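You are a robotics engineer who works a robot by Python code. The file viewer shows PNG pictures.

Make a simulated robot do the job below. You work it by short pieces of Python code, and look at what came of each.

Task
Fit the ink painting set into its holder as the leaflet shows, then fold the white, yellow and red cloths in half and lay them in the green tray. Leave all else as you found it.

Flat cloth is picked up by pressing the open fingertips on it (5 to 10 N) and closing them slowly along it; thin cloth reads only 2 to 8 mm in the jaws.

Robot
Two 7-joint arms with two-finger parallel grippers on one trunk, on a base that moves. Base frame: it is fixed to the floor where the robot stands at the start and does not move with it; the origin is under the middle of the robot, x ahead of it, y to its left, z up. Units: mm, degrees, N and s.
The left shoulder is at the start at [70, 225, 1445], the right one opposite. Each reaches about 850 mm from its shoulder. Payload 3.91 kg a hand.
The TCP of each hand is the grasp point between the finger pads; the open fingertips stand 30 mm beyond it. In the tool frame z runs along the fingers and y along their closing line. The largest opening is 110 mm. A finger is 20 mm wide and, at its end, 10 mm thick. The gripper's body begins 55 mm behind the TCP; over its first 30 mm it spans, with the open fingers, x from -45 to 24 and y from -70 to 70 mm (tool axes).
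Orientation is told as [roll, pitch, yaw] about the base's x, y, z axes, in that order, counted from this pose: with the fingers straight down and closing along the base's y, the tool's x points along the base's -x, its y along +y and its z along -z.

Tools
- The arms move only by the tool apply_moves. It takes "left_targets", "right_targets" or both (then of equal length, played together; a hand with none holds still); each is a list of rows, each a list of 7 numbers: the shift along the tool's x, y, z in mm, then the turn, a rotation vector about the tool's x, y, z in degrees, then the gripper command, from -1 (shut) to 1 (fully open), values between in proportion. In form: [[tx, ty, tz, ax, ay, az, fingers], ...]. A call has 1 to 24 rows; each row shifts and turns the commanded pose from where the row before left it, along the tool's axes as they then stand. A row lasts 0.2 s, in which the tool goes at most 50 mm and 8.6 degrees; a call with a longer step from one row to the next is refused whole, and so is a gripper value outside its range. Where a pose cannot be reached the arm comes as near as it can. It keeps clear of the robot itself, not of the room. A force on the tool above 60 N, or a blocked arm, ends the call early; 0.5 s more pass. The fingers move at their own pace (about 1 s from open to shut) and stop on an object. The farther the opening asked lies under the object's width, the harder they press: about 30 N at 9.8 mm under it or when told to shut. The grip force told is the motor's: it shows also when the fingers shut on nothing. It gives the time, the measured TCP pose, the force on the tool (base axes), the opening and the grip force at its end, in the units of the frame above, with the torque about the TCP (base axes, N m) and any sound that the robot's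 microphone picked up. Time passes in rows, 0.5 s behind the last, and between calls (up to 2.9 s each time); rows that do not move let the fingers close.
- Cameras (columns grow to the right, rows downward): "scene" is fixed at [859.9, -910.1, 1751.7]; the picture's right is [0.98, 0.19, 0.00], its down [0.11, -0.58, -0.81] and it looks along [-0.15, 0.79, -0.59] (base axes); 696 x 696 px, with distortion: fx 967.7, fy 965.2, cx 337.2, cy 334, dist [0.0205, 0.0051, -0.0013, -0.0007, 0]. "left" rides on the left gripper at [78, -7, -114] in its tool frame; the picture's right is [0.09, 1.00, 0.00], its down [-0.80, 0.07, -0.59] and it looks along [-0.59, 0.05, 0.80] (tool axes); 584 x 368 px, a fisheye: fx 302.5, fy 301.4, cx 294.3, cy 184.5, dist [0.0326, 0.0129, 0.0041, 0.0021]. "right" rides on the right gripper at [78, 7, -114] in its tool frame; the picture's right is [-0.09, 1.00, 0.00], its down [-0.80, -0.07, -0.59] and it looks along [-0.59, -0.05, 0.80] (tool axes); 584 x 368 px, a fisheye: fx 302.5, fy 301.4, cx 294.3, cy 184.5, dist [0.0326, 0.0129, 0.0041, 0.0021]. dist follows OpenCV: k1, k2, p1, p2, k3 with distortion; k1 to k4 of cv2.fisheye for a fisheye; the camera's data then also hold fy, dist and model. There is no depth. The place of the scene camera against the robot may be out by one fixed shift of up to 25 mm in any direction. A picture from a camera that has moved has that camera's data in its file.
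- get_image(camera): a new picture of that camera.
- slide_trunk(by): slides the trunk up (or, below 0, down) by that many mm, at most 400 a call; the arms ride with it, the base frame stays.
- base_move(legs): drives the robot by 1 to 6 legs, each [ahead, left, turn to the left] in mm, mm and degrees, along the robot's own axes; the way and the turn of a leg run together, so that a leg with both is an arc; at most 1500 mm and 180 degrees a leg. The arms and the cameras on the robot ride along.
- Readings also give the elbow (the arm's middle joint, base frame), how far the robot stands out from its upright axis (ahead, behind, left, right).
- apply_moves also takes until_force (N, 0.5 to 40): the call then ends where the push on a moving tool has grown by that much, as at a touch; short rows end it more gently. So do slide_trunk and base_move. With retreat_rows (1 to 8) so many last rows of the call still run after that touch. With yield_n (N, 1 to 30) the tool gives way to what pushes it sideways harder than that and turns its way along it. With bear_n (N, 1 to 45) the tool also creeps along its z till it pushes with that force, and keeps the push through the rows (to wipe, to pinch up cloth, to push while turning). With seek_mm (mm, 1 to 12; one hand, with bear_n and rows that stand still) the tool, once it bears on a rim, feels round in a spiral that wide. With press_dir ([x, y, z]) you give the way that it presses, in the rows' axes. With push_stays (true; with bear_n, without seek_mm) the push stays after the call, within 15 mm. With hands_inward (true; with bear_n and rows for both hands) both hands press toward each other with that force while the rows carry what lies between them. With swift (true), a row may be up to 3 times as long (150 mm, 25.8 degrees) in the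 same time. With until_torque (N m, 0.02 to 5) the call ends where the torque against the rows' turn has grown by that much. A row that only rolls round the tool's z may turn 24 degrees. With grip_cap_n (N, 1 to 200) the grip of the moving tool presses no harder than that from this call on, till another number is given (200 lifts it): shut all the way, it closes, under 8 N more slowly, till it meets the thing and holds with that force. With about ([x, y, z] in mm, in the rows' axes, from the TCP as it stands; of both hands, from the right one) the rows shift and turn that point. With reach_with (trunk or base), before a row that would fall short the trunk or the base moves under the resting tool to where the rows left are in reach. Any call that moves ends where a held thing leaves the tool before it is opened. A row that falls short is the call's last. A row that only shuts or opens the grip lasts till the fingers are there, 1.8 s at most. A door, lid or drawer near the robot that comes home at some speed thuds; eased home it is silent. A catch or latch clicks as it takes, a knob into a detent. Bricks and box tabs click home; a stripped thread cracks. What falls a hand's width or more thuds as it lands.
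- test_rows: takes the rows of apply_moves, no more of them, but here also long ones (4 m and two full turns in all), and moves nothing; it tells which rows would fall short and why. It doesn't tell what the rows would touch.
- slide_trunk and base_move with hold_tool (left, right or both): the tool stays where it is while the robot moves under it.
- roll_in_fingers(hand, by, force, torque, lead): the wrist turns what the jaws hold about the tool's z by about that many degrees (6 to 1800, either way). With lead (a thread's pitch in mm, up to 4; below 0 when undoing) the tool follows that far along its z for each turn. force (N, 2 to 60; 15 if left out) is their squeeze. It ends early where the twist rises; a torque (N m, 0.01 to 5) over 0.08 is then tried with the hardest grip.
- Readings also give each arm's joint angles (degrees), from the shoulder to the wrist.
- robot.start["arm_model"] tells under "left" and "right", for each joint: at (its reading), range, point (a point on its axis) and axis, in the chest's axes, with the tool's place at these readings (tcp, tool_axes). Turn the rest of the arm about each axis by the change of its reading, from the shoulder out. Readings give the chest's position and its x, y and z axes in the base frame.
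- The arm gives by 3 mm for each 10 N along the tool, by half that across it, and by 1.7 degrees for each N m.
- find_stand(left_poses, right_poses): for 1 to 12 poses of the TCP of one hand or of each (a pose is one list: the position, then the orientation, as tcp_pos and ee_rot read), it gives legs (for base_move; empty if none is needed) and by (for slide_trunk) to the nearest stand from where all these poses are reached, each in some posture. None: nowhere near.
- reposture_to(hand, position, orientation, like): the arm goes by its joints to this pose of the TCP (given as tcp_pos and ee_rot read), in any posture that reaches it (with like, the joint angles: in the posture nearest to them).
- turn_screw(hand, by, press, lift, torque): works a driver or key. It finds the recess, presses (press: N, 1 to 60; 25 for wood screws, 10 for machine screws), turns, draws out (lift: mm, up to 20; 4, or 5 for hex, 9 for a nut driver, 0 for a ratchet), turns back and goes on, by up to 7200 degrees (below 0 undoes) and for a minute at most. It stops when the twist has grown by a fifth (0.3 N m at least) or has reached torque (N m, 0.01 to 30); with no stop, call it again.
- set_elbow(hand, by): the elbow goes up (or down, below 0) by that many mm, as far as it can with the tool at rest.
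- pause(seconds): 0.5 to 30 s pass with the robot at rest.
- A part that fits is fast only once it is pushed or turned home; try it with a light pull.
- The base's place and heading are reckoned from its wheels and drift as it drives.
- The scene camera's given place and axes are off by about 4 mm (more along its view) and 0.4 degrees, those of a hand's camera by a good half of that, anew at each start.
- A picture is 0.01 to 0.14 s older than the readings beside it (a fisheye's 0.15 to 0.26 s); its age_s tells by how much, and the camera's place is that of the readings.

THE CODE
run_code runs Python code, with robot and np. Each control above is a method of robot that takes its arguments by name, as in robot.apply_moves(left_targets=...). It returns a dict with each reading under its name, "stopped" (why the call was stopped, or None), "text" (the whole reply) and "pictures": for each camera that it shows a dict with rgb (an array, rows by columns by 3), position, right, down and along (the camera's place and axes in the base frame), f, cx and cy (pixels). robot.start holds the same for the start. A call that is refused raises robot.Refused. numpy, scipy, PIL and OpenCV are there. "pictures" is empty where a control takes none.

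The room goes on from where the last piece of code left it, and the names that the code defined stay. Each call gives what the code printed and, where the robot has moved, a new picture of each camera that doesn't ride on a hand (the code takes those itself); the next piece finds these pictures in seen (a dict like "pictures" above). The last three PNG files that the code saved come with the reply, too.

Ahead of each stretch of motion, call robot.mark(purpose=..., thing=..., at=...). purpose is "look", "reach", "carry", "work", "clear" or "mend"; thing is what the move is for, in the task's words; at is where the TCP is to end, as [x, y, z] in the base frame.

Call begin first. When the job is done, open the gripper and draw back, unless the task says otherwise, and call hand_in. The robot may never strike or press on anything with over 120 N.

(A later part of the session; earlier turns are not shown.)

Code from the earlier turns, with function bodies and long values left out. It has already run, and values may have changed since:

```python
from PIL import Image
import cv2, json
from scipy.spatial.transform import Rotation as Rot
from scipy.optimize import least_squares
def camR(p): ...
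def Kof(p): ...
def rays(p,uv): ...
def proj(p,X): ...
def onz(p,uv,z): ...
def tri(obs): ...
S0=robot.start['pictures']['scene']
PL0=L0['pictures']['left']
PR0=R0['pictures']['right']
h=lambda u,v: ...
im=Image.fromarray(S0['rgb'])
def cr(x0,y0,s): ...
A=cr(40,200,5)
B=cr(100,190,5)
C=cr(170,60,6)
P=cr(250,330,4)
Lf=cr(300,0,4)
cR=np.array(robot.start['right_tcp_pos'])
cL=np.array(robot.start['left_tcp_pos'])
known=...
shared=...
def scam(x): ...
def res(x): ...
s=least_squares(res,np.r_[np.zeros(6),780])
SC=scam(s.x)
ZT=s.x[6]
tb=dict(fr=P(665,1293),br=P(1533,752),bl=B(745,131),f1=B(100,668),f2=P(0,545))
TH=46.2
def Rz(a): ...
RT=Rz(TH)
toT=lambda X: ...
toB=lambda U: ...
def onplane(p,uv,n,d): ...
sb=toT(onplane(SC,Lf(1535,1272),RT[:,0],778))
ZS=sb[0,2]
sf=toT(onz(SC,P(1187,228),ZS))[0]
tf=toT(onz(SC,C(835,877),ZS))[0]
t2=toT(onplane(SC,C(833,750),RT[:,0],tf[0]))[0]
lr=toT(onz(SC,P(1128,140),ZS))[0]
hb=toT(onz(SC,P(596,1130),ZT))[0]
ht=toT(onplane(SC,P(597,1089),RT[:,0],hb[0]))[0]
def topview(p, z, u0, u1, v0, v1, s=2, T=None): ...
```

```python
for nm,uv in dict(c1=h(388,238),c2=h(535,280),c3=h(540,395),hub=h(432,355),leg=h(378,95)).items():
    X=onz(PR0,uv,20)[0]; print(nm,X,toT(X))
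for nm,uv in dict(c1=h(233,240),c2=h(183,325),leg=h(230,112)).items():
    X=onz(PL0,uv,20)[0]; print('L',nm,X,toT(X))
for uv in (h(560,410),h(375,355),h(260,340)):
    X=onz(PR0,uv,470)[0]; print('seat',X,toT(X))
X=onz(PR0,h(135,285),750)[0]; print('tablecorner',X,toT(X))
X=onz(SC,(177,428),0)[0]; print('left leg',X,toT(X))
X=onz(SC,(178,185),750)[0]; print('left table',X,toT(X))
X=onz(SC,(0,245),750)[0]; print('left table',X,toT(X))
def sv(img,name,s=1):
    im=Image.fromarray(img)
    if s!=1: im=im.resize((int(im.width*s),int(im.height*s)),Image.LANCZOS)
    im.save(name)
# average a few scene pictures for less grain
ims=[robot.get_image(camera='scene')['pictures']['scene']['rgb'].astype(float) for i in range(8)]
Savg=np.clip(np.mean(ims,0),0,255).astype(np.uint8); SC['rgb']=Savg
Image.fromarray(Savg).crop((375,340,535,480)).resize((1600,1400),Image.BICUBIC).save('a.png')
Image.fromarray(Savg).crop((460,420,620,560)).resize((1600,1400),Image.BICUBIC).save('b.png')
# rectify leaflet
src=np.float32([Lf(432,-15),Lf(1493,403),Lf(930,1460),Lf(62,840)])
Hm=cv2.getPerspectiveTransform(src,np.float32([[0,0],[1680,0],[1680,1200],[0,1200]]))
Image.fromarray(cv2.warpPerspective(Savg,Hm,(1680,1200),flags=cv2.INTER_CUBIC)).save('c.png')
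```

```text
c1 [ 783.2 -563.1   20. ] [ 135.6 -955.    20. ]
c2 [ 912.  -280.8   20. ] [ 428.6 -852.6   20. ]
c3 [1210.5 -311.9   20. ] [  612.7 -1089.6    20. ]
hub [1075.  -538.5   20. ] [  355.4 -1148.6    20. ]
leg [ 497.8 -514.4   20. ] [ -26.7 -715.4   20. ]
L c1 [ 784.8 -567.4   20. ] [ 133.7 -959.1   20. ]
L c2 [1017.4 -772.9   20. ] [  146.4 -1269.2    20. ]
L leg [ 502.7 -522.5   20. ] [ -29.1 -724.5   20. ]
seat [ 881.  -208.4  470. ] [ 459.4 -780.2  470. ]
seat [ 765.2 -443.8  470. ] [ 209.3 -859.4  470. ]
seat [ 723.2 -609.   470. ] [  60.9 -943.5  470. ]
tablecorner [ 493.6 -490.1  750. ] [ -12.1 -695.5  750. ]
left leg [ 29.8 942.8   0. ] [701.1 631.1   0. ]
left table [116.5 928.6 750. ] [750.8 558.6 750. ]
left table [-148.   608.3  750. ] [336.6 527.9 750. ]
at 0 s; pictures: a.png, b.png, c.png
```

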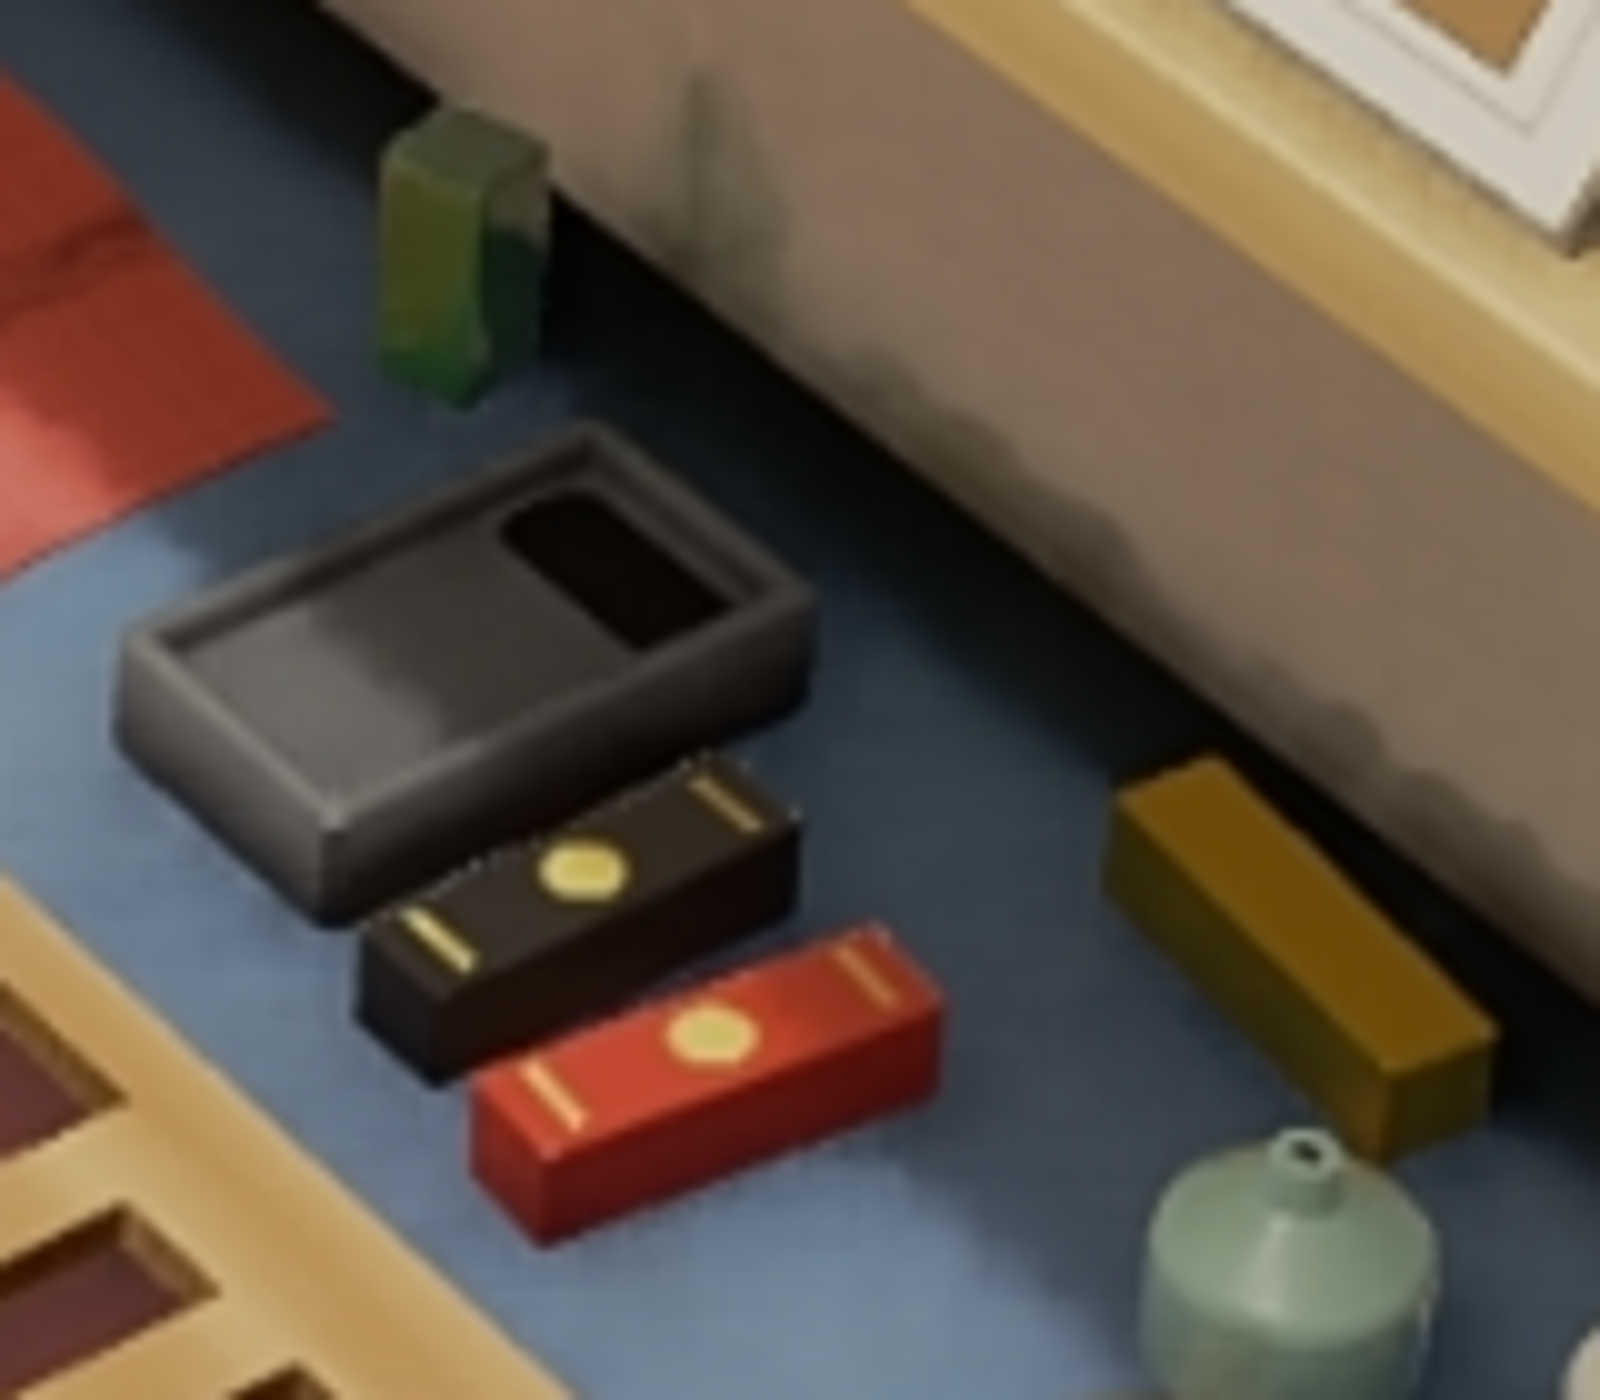

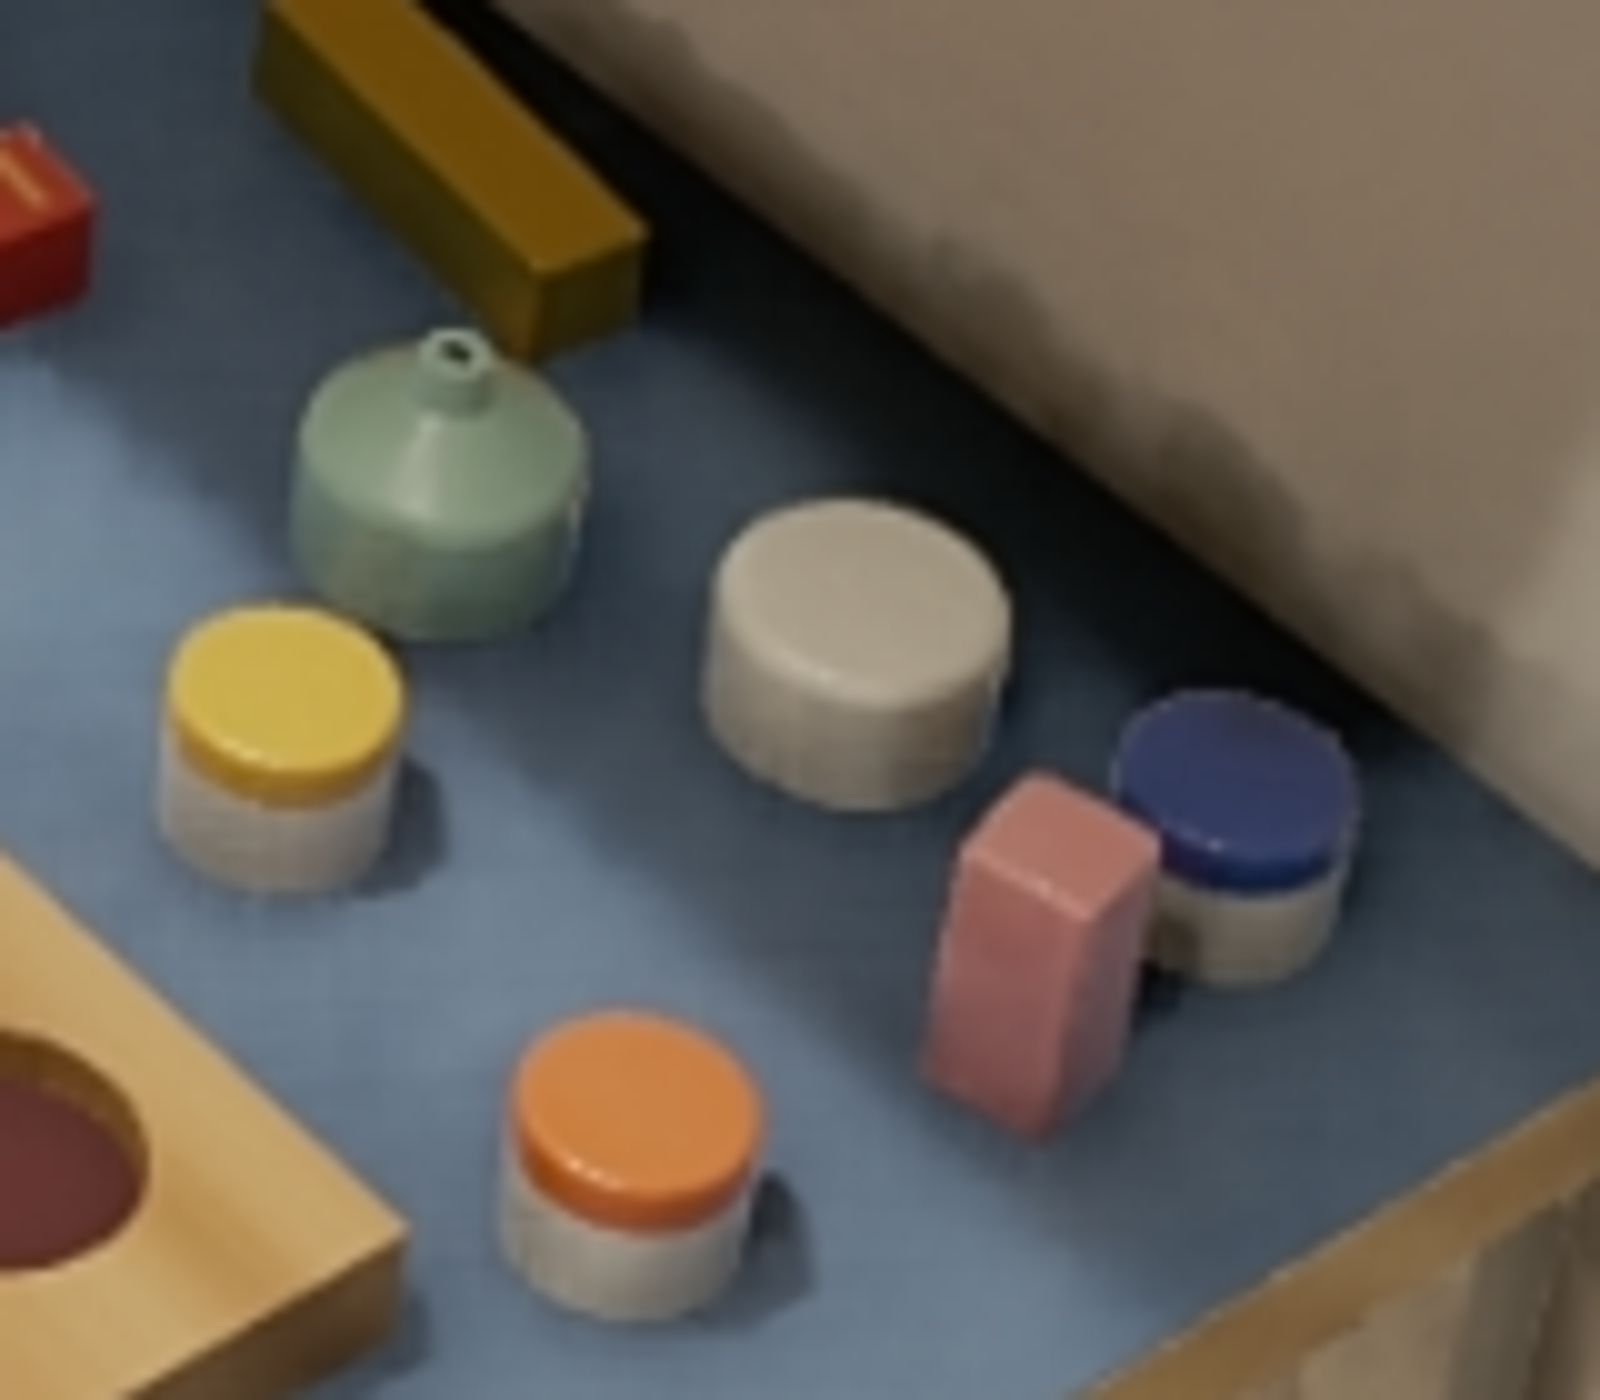

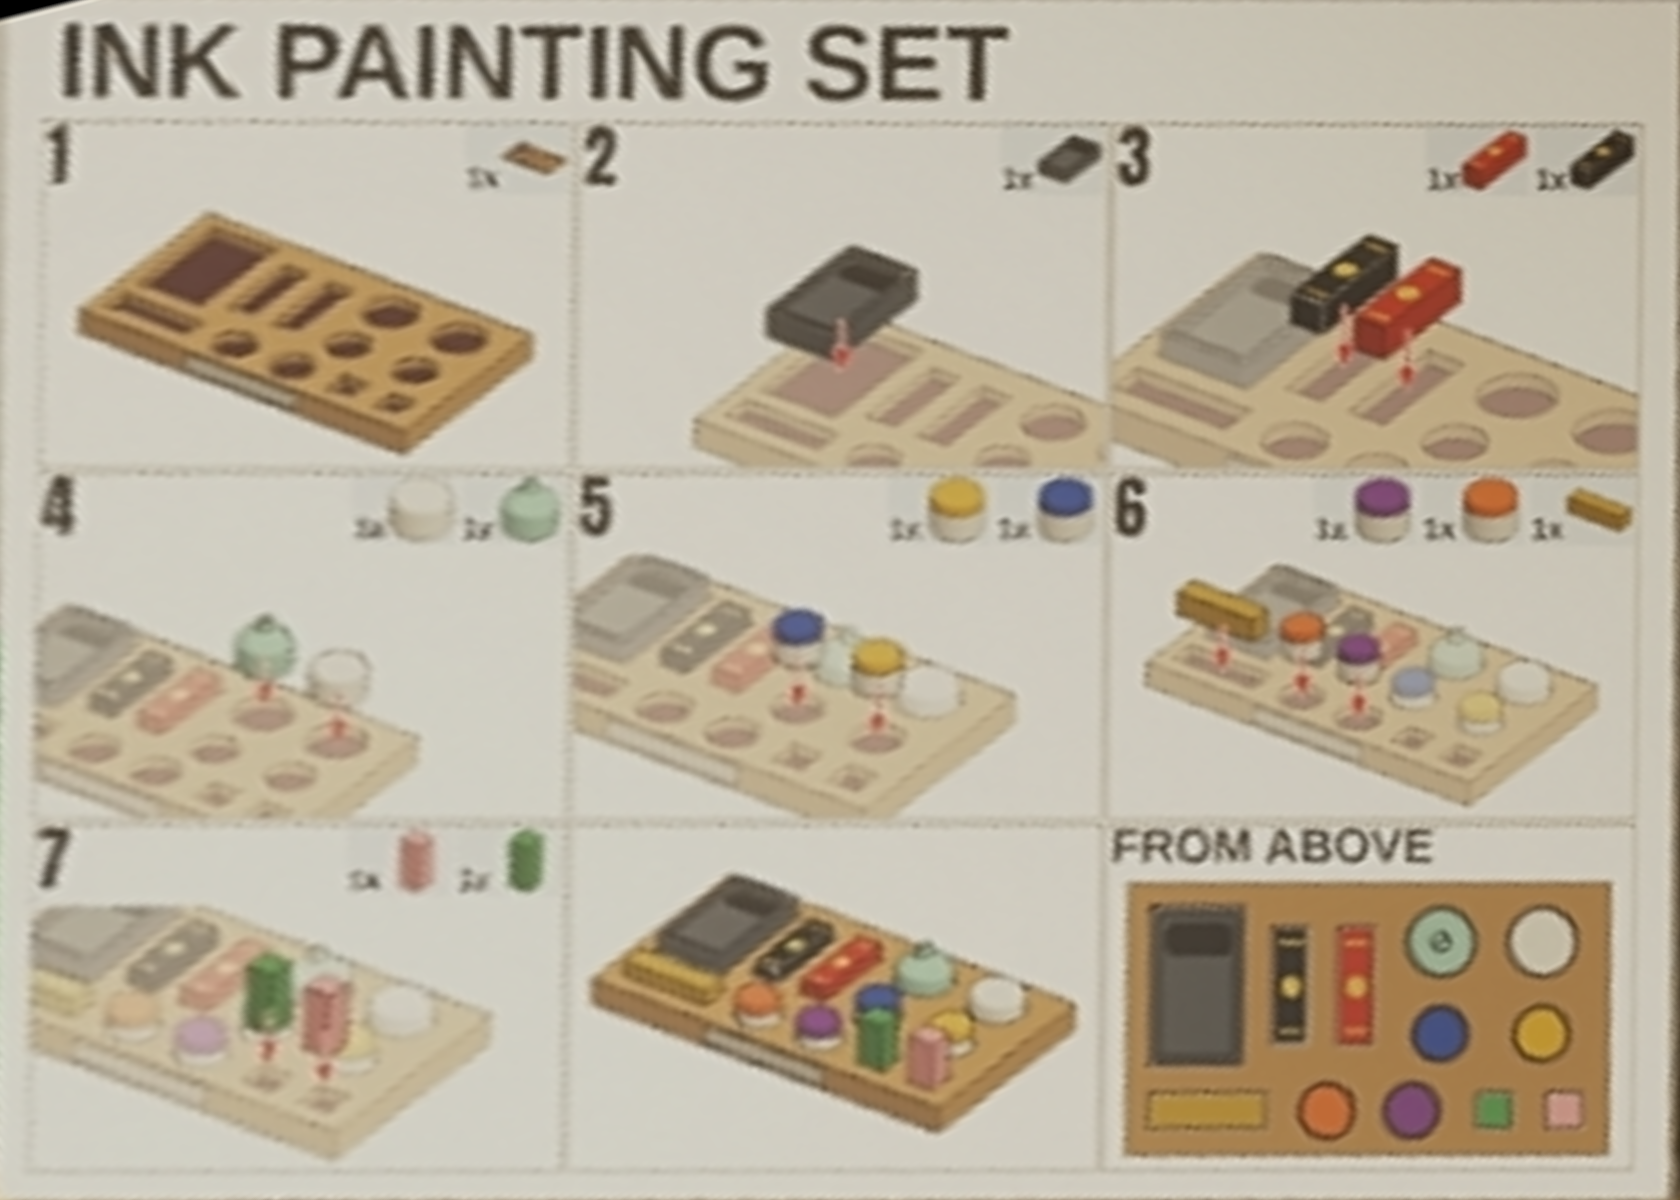

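```python
A2=cr(375,340,10); B2=cr(460,420,10)
def boxpts(x,z0=None):
    u,v,yaw,lu,lv,hh=x; z0=ZT if z0 is None else z0
    c=np.array([[-1,1],[-1,-1],[1,-1],[1,1]])*[lu/2,lv/2]
    c=c@Rz(yaw)[:2,:2].T+[u,v]
    return np.r_[np.c_[c,[z0+hh]*4],np.c_[c,[z0]*4]]
picks=dict(
 stone=(A2,[(122,633),(332,822),(820,597),(595,418),(110,735),(328,932),(812,700)]),
 black=(A2,[(360,925),(442,990),(802,815),(712,750),(355,1018),(438,1088),(797,908)]),
 red=(A2,[(470,1082),(548,1157),(947,997),(875,925),(468,1172),(543,1250),(938,1095)]),
 gold=(A2,[(1115,795),(1392,1075),(1498,1030),(1213,752),(1103,885),(1383,1170),(1488,1122)]),
 green=(A2,[(383,152),(478,188),(550,148),(455,105),(377,368),(465,408),(538,362)]),
 pink=(B2,[(960,855),(1087,922),(1160,840),(1040,770),(922,1078),(1040,1143),(1118,1060)]))
BOX={}
for k,(f,pp) in picks.items():
    uv=np.array([f(*q) for q in pp]); c=toT(onz(SC,uv[4:],ZT)).mean(0)
    s=least_squares(lambda x:(proj(SC,toB(boxpts(x)[:7]))-uv).ravel(),[c[0],c[1],0,30,30,20]); BOX[k]=s.x; print(k,s.x,np.abs(s.fun).max().round(2))
def circ(u,v,z,r,n=180):
    a=np.linspace(0,2*np.pi,n,endpoint=False); return np.c_[u+r*np.cos(a),v+r*np.sin(a),np.full(n,z)]
cy=dict( # left, right, top, bottom of the top ellipse; lowest point of the base
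 yellow=(B2,168,407,603,778,893), orange=(B2,510,763,1011,1205,1318), blue=(B2,1113,1360,690,868,985), white=(B2,711,1013,497,712,809), drop=(B2,297,592,340,548,641), purple=(B,908,1016,1176,1249,1306))
CYL={}
for k,(f,l,r,t,b,bb) in cy.items():
    l,t=f(l,t); r,b=f(r,b); bb=f(0,bb)[1]
    c=toT(onz(SC,((l+r)/2,(t+b)/2),ZT+25))[0]
    def rs(x):
        e=proj(SC,toB(circ(x[0],x[1],ZT+x[3],x[2]/2))); e2=proj(SC,toB(circ(x[0],x[1],ZT,x[2]/2)))
        return [e[:,0].min()-l,e[:,0].max()-r,e[:,1].min()-t,e[:,1].max()-b,e2[:,1].max()-bb]
    s=least_squares(rs,[c[0],c[1],30,25]); CYL[k]=s.x; print(k,s.x,np.abs(s.fun).max().round(2))
sv(topview(SC,799.2,410,610,-680,-355,5),'a.png')
```

```text
stone [ 682.7 -387.8   -0.6   93.2   53.8   20.8] 0.47
black [ 661.4 -441.     0.4   68.3   19.2   18.4] 0.48
red [ 653.3 -480.5   -6.    69.4   18.9   18.3] 0.45
gold [ 742.3 -508.7   -6.6   18.7   69.7   18.3] 0.35
green [ 737.  -318.3   13.4   17.6   18.3   43.4] 0.86
pink [ 688.1 -679.9   14.2   19.8   18.2   42. ] 0.24
yellow [ 639.1 -586.8   32.6   22.4] 0.19
orange [ 625.5 -669.1   32.8   21.9] 0.22
blue [ 732.3 -672.4   32.7   22.6] 0.13
white [ 717.8 -617.2   41.3   19. ] 0.17
drop [ 693.  -560.1   41.5   18.4] 0.19
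purple [ 482.2 -336.1   31.7   22.5] 0.07
at 0 s; pictures: a.png
```

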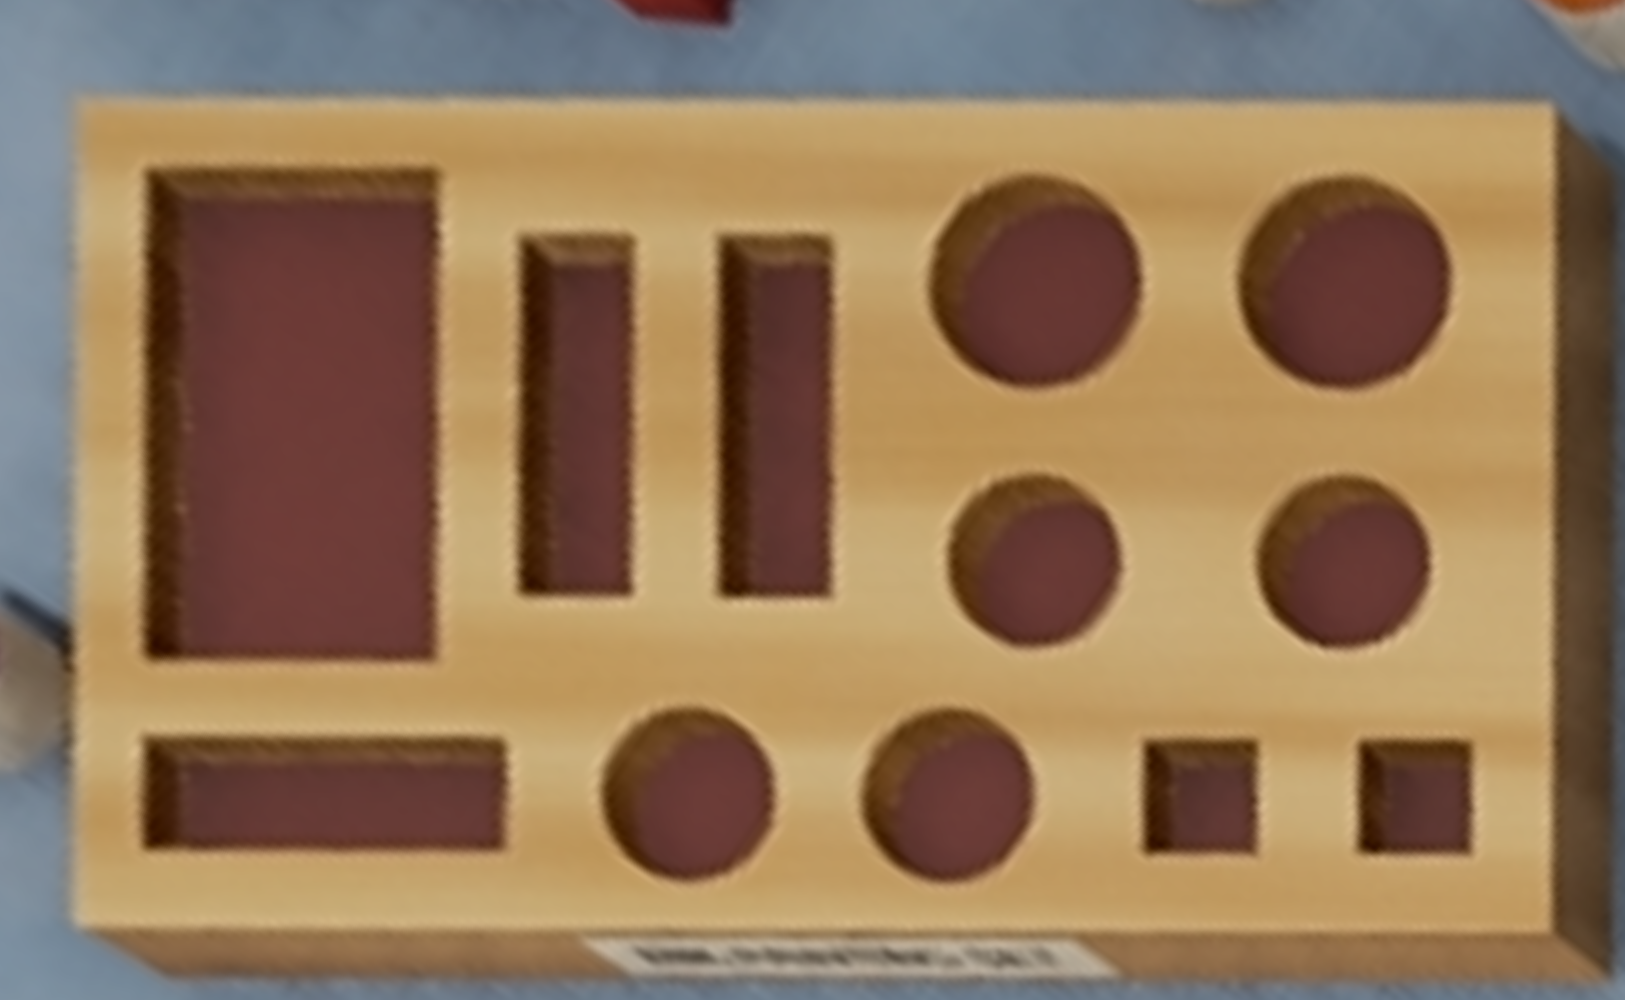

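```python
AM=robot.start['arm_model']
def fk(hand,q,chest,axes):
    m=AM[hand]; Rm=np.eye(3); t=np.zeros(3); pts=[]; axs=[]
    for i in range(7):
        p=np.array(m['point'][i]); a=np.array(m['axis'][i]); a/=np.linalg.norm(a)
        pts.append(Rm@p+t); axs.append(Rm@a)
        Ri=Rot.from_rotvec(a*np.radians(q[i]-m['at'][i])).as_matrix()
        t=Rm@(p-Ri@p)+t; Rm=Rm@Ri
    Ax=np.array(axes).T
    tcp=Rm@np.array(m['tcp'])+t; Rt=Rm@np.array(m['tool_axes']).T
    return np.array(pts)@Ax.T+chest, np.array(axs)@Ax.T, Ax@tcp+chest, Ax@Rt
st=robot.start
im=Savg[100:500,0:220].copy(); s=4
im=np.array(Image.fromarray((255*(im/255.)**0.6).astype(np.uint8)).resize((220*s,400*s),Image.BICUBIC))
for hand in ('left','right'):
    pts,axs,tcp,Rt=fk(hand,st[hand+'_joint angles'],st['chest position'],st['chest axes'])
    for i in (3,4,5,6):
        a=(proj(SC,[pts[i]-axs[i]*40,pts[i],pts[i]+axs[i]*40])-[0,100]+.5)*s
        cv2.line(im,tuple(a[0].astype(int)),tuple(a[2].astype(int)),(0,255,0),1); cv2.circle(im,tuple(a[1].astype(int)),4,(255,255,0),1)
        if i==5:
            e1=np.cross(axs[i],[0,0,1]); e1/=np.linalg.norm(e1); e2=np.cross(axs[i],e1)
            an=np.linspace(0,6.29,60)[:,None]
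            for off in (-30,30):
                c=(proj(SC,pts[i]+axs[i]*off+33*(np.cos(an)*e1+np.sin(an)*e2))-[0,100]+.5)*s
                cv2.polylines(im,[c.astype(np.int32)],True,(0,255,255),1)
sv(im,'a.png')
```

```text
at 0 s; pictures: a.png
```

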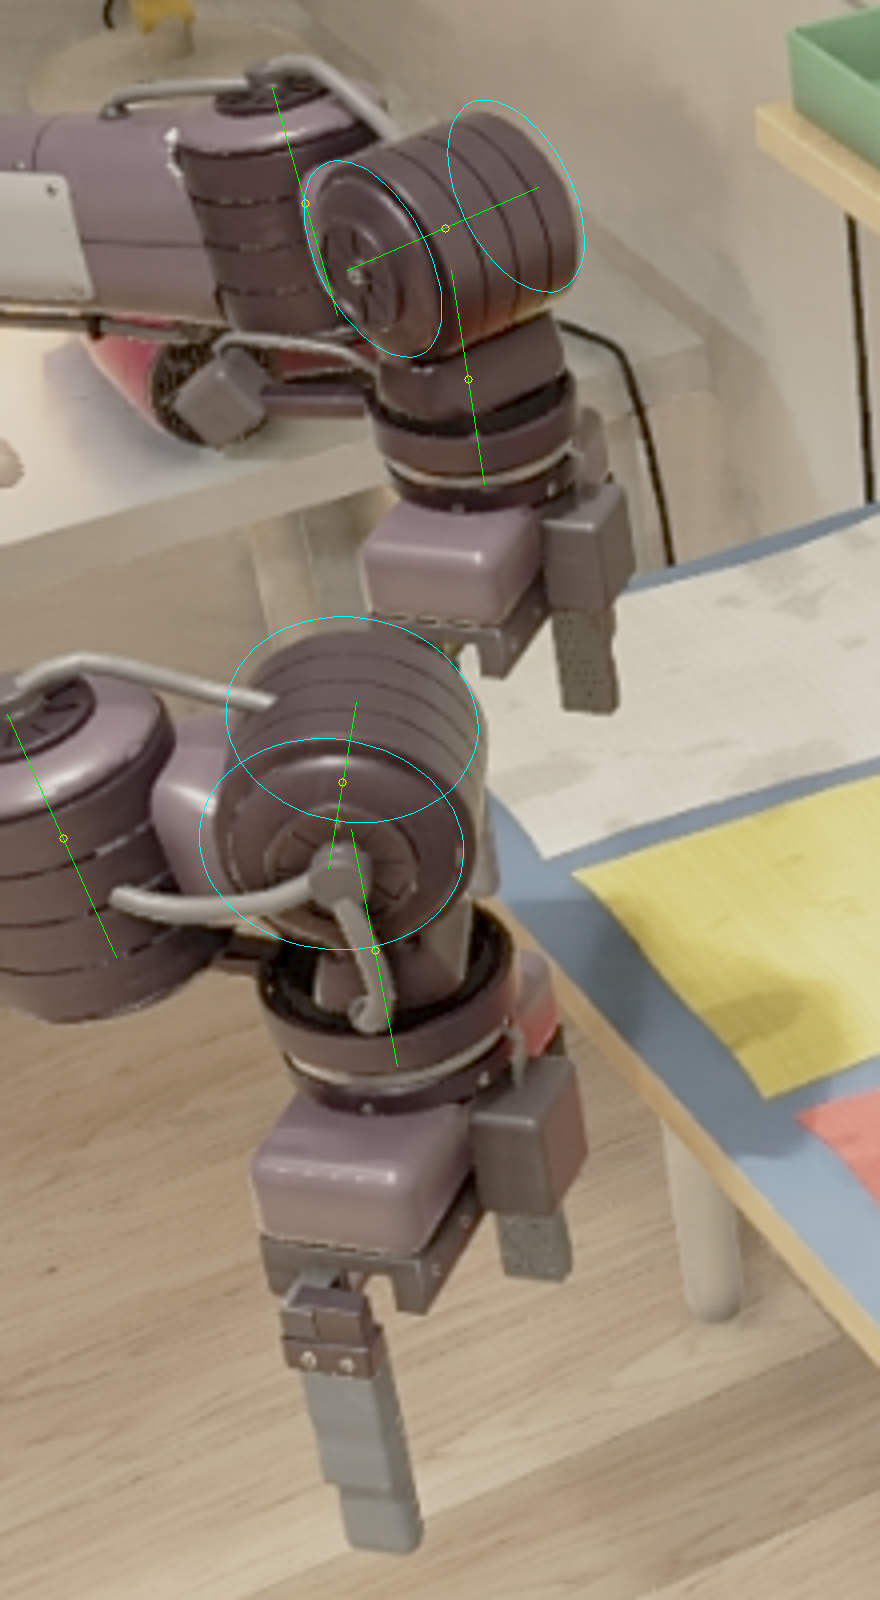

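```python
R0m=np.diag([-1.,1,-1])
ST=dict(robot.start)
def upd(r):
    for k,v in r.items():
        if k not in ('pictures',): ST[k]=v
    return r
def pose(hand):
    return np.array(ST[hand+'_tcp_pos'],float), Rot.from_euler('xyz',ST[hand+'_ee_rot'],degrees=True).as_matrix()@R0m
def oriT(tilt=0,yaw=0,roll=0):
    # in table axes: tilt>0 points the fingers toward the wall
    return Rz(yaw)@Rot.from_euler('y',-tilt,degrees=True).as_matrix()@Rot.from_euler('x',roll,degrees=True).as_matrix()@R0m
def poseT(hand):
    p,Rm=pose(hand); return toT(p), RT.T@Rm
def show(hands=('right',)):
    for hd in hands:
        p,Rm=poseT(hd); e=Rot.from_matrix(Rm@R0m).as_euler('xyz',degrees=True)
        pts,axs,tcp,Rt=fk(hd,ST[hd+'_joint angles'],ST['chest position'],ST['chest axes'])
        print(hd,'T',p,'rpy',e,'F',toT(ST[hd+'_ft_force']),'M',np.round(toT(ST[hd+'_moment']),2).tolist(),'w',ST[hd+'_gripper_width'],'g',ST[hd+'_grip_force'],'\n   q',ST[hd+'_joint angles'],'elbow',toT(ST[hd+'_elbow']),'j5',toT(pts[4]),'j6',toT(pts[5]))
    print('   t',ST['time_s'],'stopped',ST['stopped'],'chest',toT(ST['chest position']))
def leg_to(u,v,head=TH):
    x,y,a=ST['robot x, y, heading']; d=Rz(-a)@(toB([u,v,0])-[x,y,0]); th=np.radians(head-a)
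    k=1 if abs(th)<1e-6 else (th/2)/np.sin(th/2)
    d=k*Rz(-np.degrees(th)/2)@d
    return [float(d[0]),float(d[1]),float(head-a)]
SHOTS={}
def shot(hand,name=None,n=3):
    ps=[robot.get_image(camera=hand)['pictures'][hand] for i in range(n)]
    p=dict(ps[-1]); p['rgb']=np.clip(np.mean([q['rgb'] for q in ps],0)+.5,0,255).astype(np.uint8)
    if hand!='scene': p['tcp']=pose(hand); p['w']=ST[hand+'_gripper_width']
    p['hand']=hand
    if name: SHOTS[name]=p
    return p
leg=leg_to(60,-290); print(leg)
robot.mark(purpose='reach',thing='inkstone of the ink painting set',at=toB([485,-416,990]).tolist())
r=upd(robot.base_move(legs=[leg])); print(r['text'])
show(('left','right'))
p=shot('right','r1'); sv(p['rgb'],'a.png',2); p=shot('left','l1'); sv(p['rgb'],'b.png',2)
```

```text
[174.13305280979304, -246.56250043405237, 46.300000000000004]
time_s: 3.0
left_tcp_pos: [356.4, 208.6, 1004.7]
left_ee_rot: [0.1, 0.3, 47.3]
left_ft_force: [-0.4, -0.2, 2.0]
left_moment: [-0.06, -0.12, -0.03]
left_gripper_width: 110.1
left_grip_force: 0.1
left_joint angles: [-20.4, -3.9, -2.4, 119.4, -26.9, -100.2, 27.5]
left_elbow: [90.0, -25.0, 1157.9]
right_tcp_pos: [632.5, 75.0, 990.2]
right_ee_rot: [0.1, 0.0, 47.0]
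right_ft_force: [-1.4, 0.7, -0.7]
right_moment: [-0.07, -0.02, 0.01]
right_gripper_width: 110.1
right_grip_force: 0.0
right_joint angles: [-2.4, -0.1, -14.3, 101.4, -4.0, -98.9, 18.5]
right_elbow: [464.0, -245.0, 1144.0]
trunk travel left (down, up): [-940.0, 0.0]
robot x, y, heading: [250.6, -153.0, 47.2]
stands out: [470.0, 260.0, 280.0, 280.0]
chest position: [253.2, -149.3, 1444.8]
chest axes: [[0.6791, 0.734, -0.0027], [-0.734, 0.6791, 0.0002], [0.002, 0.0018, 1.0]]
left T [ 397.2 -112.9 1004.7] rpy [0.1 0.3 1.1] F [-0.4  0.2  2. ] M [-0.13, -0.04, -0.03] w 110.1 g 0.1 
   q [-20.4, -3.9, -2.4, 119.4, -26.9, -100.2, 27.5] elbow [  44.2  -82.3 1157.9] j5 [ 329.5  -80.2 1182.8] j6 [ 395.6 -113.  1196. ]
right T [ 491.9 -404.6  990.2] rpy [0.1 0.  0.8] F [-0.5  1.5 -0.7] M [-0.06, 0.04, 0.01] w 110.1 g 0.0 
   q [-2.4, -0.1, -14.3, 101.4, -4.0, -98.9, 18.5] elbow [ 144.3 -504.5 1144. ] j5 [ 419.4 -429.5 1169.5] j6 [ 489.3 -405.  1181.4]
   t 3.0 stopped None chest [  67.5 -286.1 1444.8]
at 3 s; pictures: scene, a.png, b.png
```

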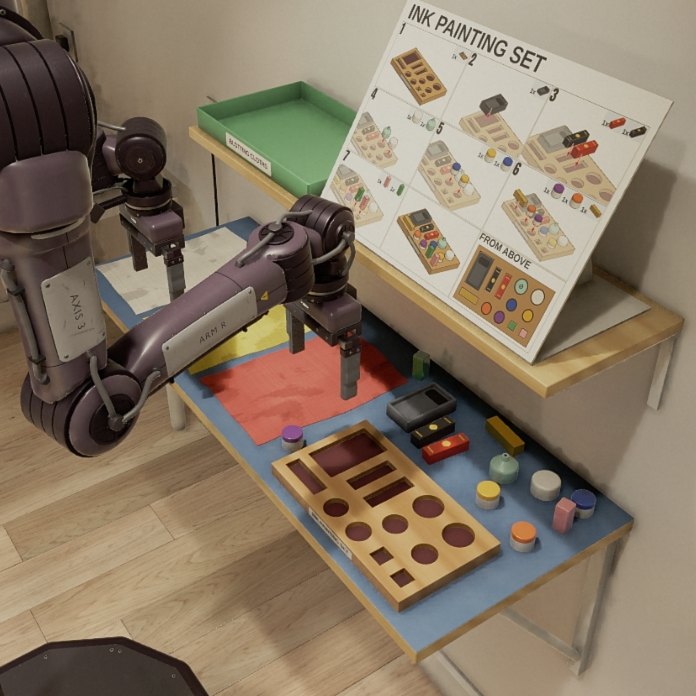

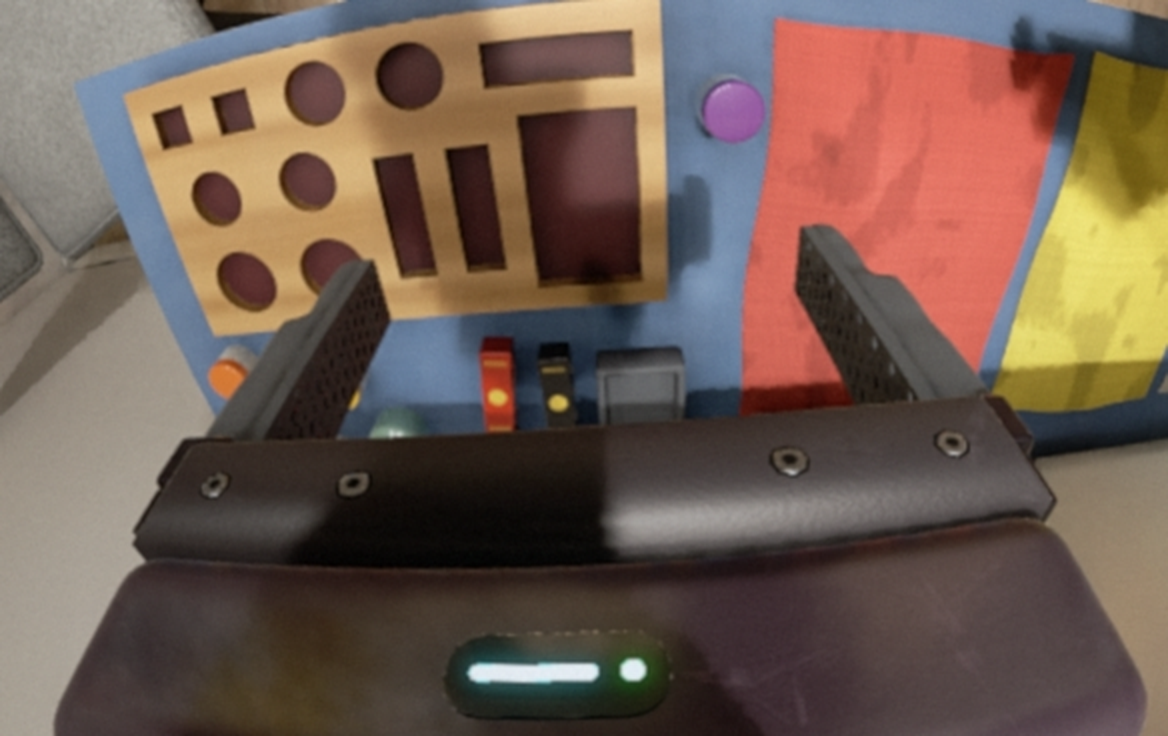

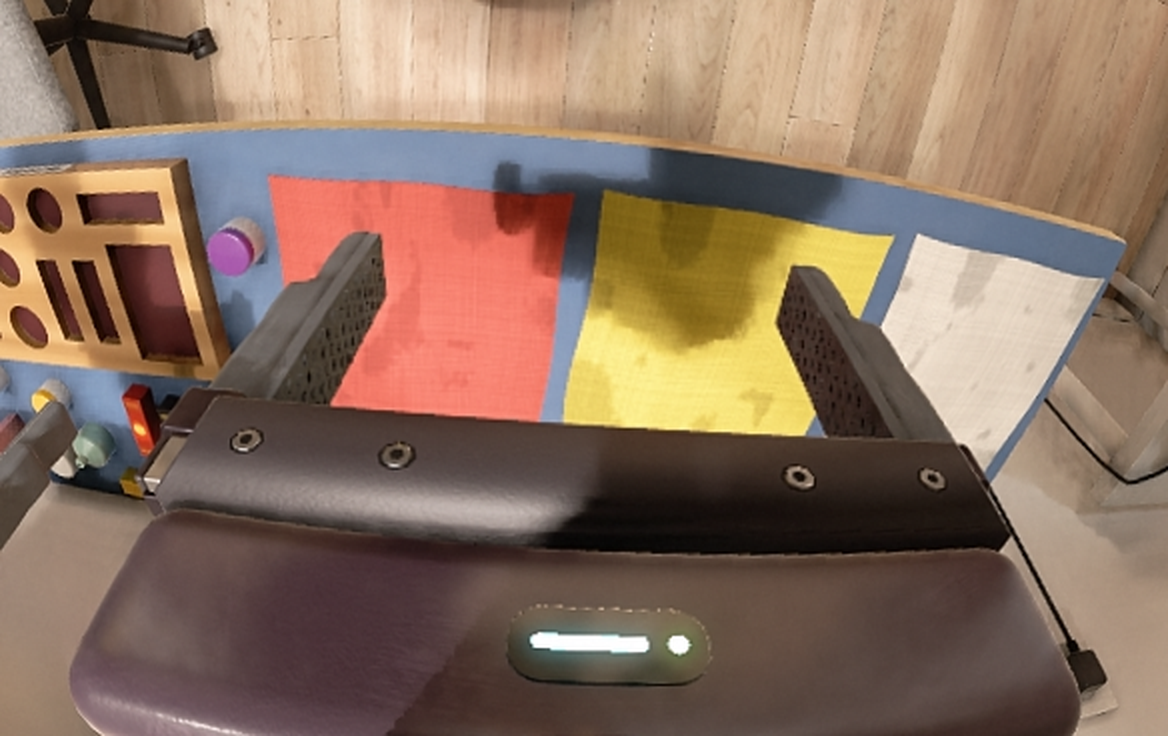

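```python
from scipy.spatial.transform import Slerp
def g_of(w): return float(np.clip(w/55.-1,-1,1))
GRIP={'left':110.,'right':110.}
def dense(p0,R0_,w0,wps,blend=25):
    # wps: (p,R,w) in table axes; None keeps the last value; corners are rounded
    Ps=[np.array(p0,float)];Rs=[R0_];Ws=[w0];bl=[0]
    for wp in wps:
        p,Rm,w=wp[:3]
        Ps.append(Ps[-1] if p is None else np.array(p,float)); Rs.append(Rs[-1] if Rm is None else Rm); Ws.append(Ws[-1] if w is None else w); bl.append(wp[3] if len(wp)>3 else blend)
    rot=Rot.from_matrix(np.array(Rs)); n=len(Ps)
    ang=[np.degrees((rot[i].inv()*rot[i+1]).magnitude()) for i in range(n-1)]
    Ls=np.array([max(np.linalg.norm(Ps[i+1]-Ps[i]),ang[i]*5.5,1e-3) for i in range(n-1)]); S=np.r_[0,np.cumsum(Ls)]
    sl=Slerp(S,rot); Ps=np.array(Ps)
    lin=lambda s:np.array([np.interp(s,S,Ps[:,k]) for k in range(3)])
    def f(s):
        s=min(max(s,0),S[-1]); p=lin(s)
        for i in range(1,n-1):
            b=min(bl[i],Ls[i-1]/2,Ls[i]/2)
            if b>0 and abs(s-S[i])<b:
                t=(s-S[i]+b)/(2*b); p=(1-t)**2*lin(S[i]-b)+2*t*(1-t)*Ps[i]+t*t*lin(S[i]+b)
        return p,sl(s).as_matrix(),float(np.interp(s,S,Ws))
    return f,S[-1]
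def profile(L,vmax=40,v0=10,v1=6,acc=14):
    for n in range(1,200):
        st_=np.array([min(vmax,v0+acc*i,v1+acc*0.7*(n-1-i)) for i in range(n)])
        if st_.sum()>=L: return np.cumsum(st_)/st_.sum()
def to_rows(p0,R0_,seq):
    rows=[];p,Rm=p0,R0_
    for q,Q,w in seq:
        rows.append([*map(float,Rm.T@(q-p)),*map(float,np.degrees(Rot.from_matrix(Rm.T@Q).as_rotvec())),g_of(w)]); p,Rm=q,Q
    return rows
def plan(hand,wps,fr=None,blend=25,**kw):
    p0,R0_=poseT(hand); f,L=dense(p0,R0_,GRIP[hand],wps,blend)
    if fr is None: fr=profile(L,**kw)
    seq=[f(L*t) for t in fr]
    return to_rows(p0,R0_,seq),seq,L
def run(rows_l=None,rows_r=None,**kw):
    n=len(rows_l or rows_r); r=None
    for i in range(0,n,24):
        a={}
        if rows_l: a['left_targets']=rows_l[i:i+24]
        if rows_r: a['right_targets']=rows_r[i:i+24]
        r=upd(robot.apply_moves(**a,**kw))
        for hd,k in (('left','left_targets'),('right','right_targets')):
            if k in a: GRIP[hd]=(a[k][-1][6]+1)*55
        extra=[l for l in r['text'].split('\n') if l.split(':')[0] not in robot.start]
        if extra: print('  >>',extra)
        if r['stopped']: print('STOPPED',r['stopped']); break
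    return r
def go(hand,wps,blend=25,vmax=40,v0=10,v1=6,hold=0,**kw):
    rows,seq,L=plan(hand,wps,blend=blend,vmax=vmax,v0=v0,v1=v1)
    rows+=[[0,0,0,0,0,0,rows[-1][6]]]*hold
    return run(**{('rows_l' if hand=='left' else 'rows_r'):rows},**kw)
def go2(wl,wr,blend=25,vmax=40,v0=10,v1=6,hold=0,**kw):
    L=max(plan('left',wl)[2],plan('right',wr)[2]); fr=profile(L,vmax,v0,v1)
    a=plan('left',wl,fr,blend)[0]; b=plan('right',wr,fr,blend)[0]
    a+=[[0,0,0,0,0,0,a[-1][6]]]*hold; b+=[[0,0,0,0,0,0,b[-1][6]]]*hold
    return run(a,b,**kw)
robot.mark(purpose='reach',thing='inkstone of the ink painting set',at=toB([505,-400,880]).tolist())
go2([([470,-70,1005],oriT(25),None)],[([505,-400,990],oriT(15),None)])
show(('left','right'))
p=shot('right','r2'); sv(p['rgb'],'a.png',2); shot('left','l2'); shot('scene','s2')
r=upd(robot.slide_trunk(by=-115)); show(('left','right'))
p=shot('right','r3'); sv(p['rgb'],'b.png',2); shot('left','l3'); shot('scene','s3');
```

```text
>> ["left joints allow a turn about the tool's z of: [290.0, -100.0]", "right joints allow a turn about the tool's z of: [170.0, -310.0]"]
left T [ 467.9  -70.  1005.8] rpy [ -0.2 -25.    0. ] F [ 0.7 -0.9  0.8] M [-0.03, 0.28, -0.05] w 110.1 g 0.0 
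   q [-21.8, 14.6, -4.2, 119.4, -21.5, -69.7, 32.9] elbow [  39.2   12.6 1168. ] j5 [ 320.8  -31.  1177.7] j6 [ 385.3  -69.3 1179.2]
right T [ 503.5 -399.5  990.8] rpy [ -0.  -14.9  -0.1] F [-0.6  0.9 -0.7] M [-0.11, -0.08, -0.06] w 110.1 g 0.0 
   q [-5.9, 9.4, -22.2, 106.7, -1.0, -84.0, 26.0] elbow [ 126.4 -550.8 1147. ] j5 [ 385.3 -432.3 1165.4] j6 [ 452.1 -399.6 1175.2]
   t 5.6 stopped None chest [  66.7 -285.4 1444.8]
left T [467.8 -70.3 890.8] rpy [ -0.2 -25.    0. ] F [-0.6 -0.6  1.7] M [0.1, 0.23, -0.01] w 110.1 g 0.1 
   q [-21.6, 15.4, -4.5, 119.2, -22.6, -69.4, 34.7] elbow [  40.7   16.8 1054. ] j5 [ 321.4  -29.8 1062.8] j6 [ 384.8  -69.9 1063.5]
right T [ 503.5 -400.   876.7] rpy [ -0.  -14.9  -0.1] F [-0.6  1.2 -1.1] M [-0.13, -0.04, 0.22] w 110.1 g 0.1 
   q [-5.9, 9.4, -21.8, 106.8, -2.5, -84.0, 27.3] elbow [ 127.1 -551.5 1033. ] j5 [ 385.9 -434.3 1051.6] j6 [ 452.  -400.2 1061.3]
   t 7.6 stopped None chest [  66.4 -285.5 1330.2]
at 8 s; pictures: scene, a.png, b.png
```

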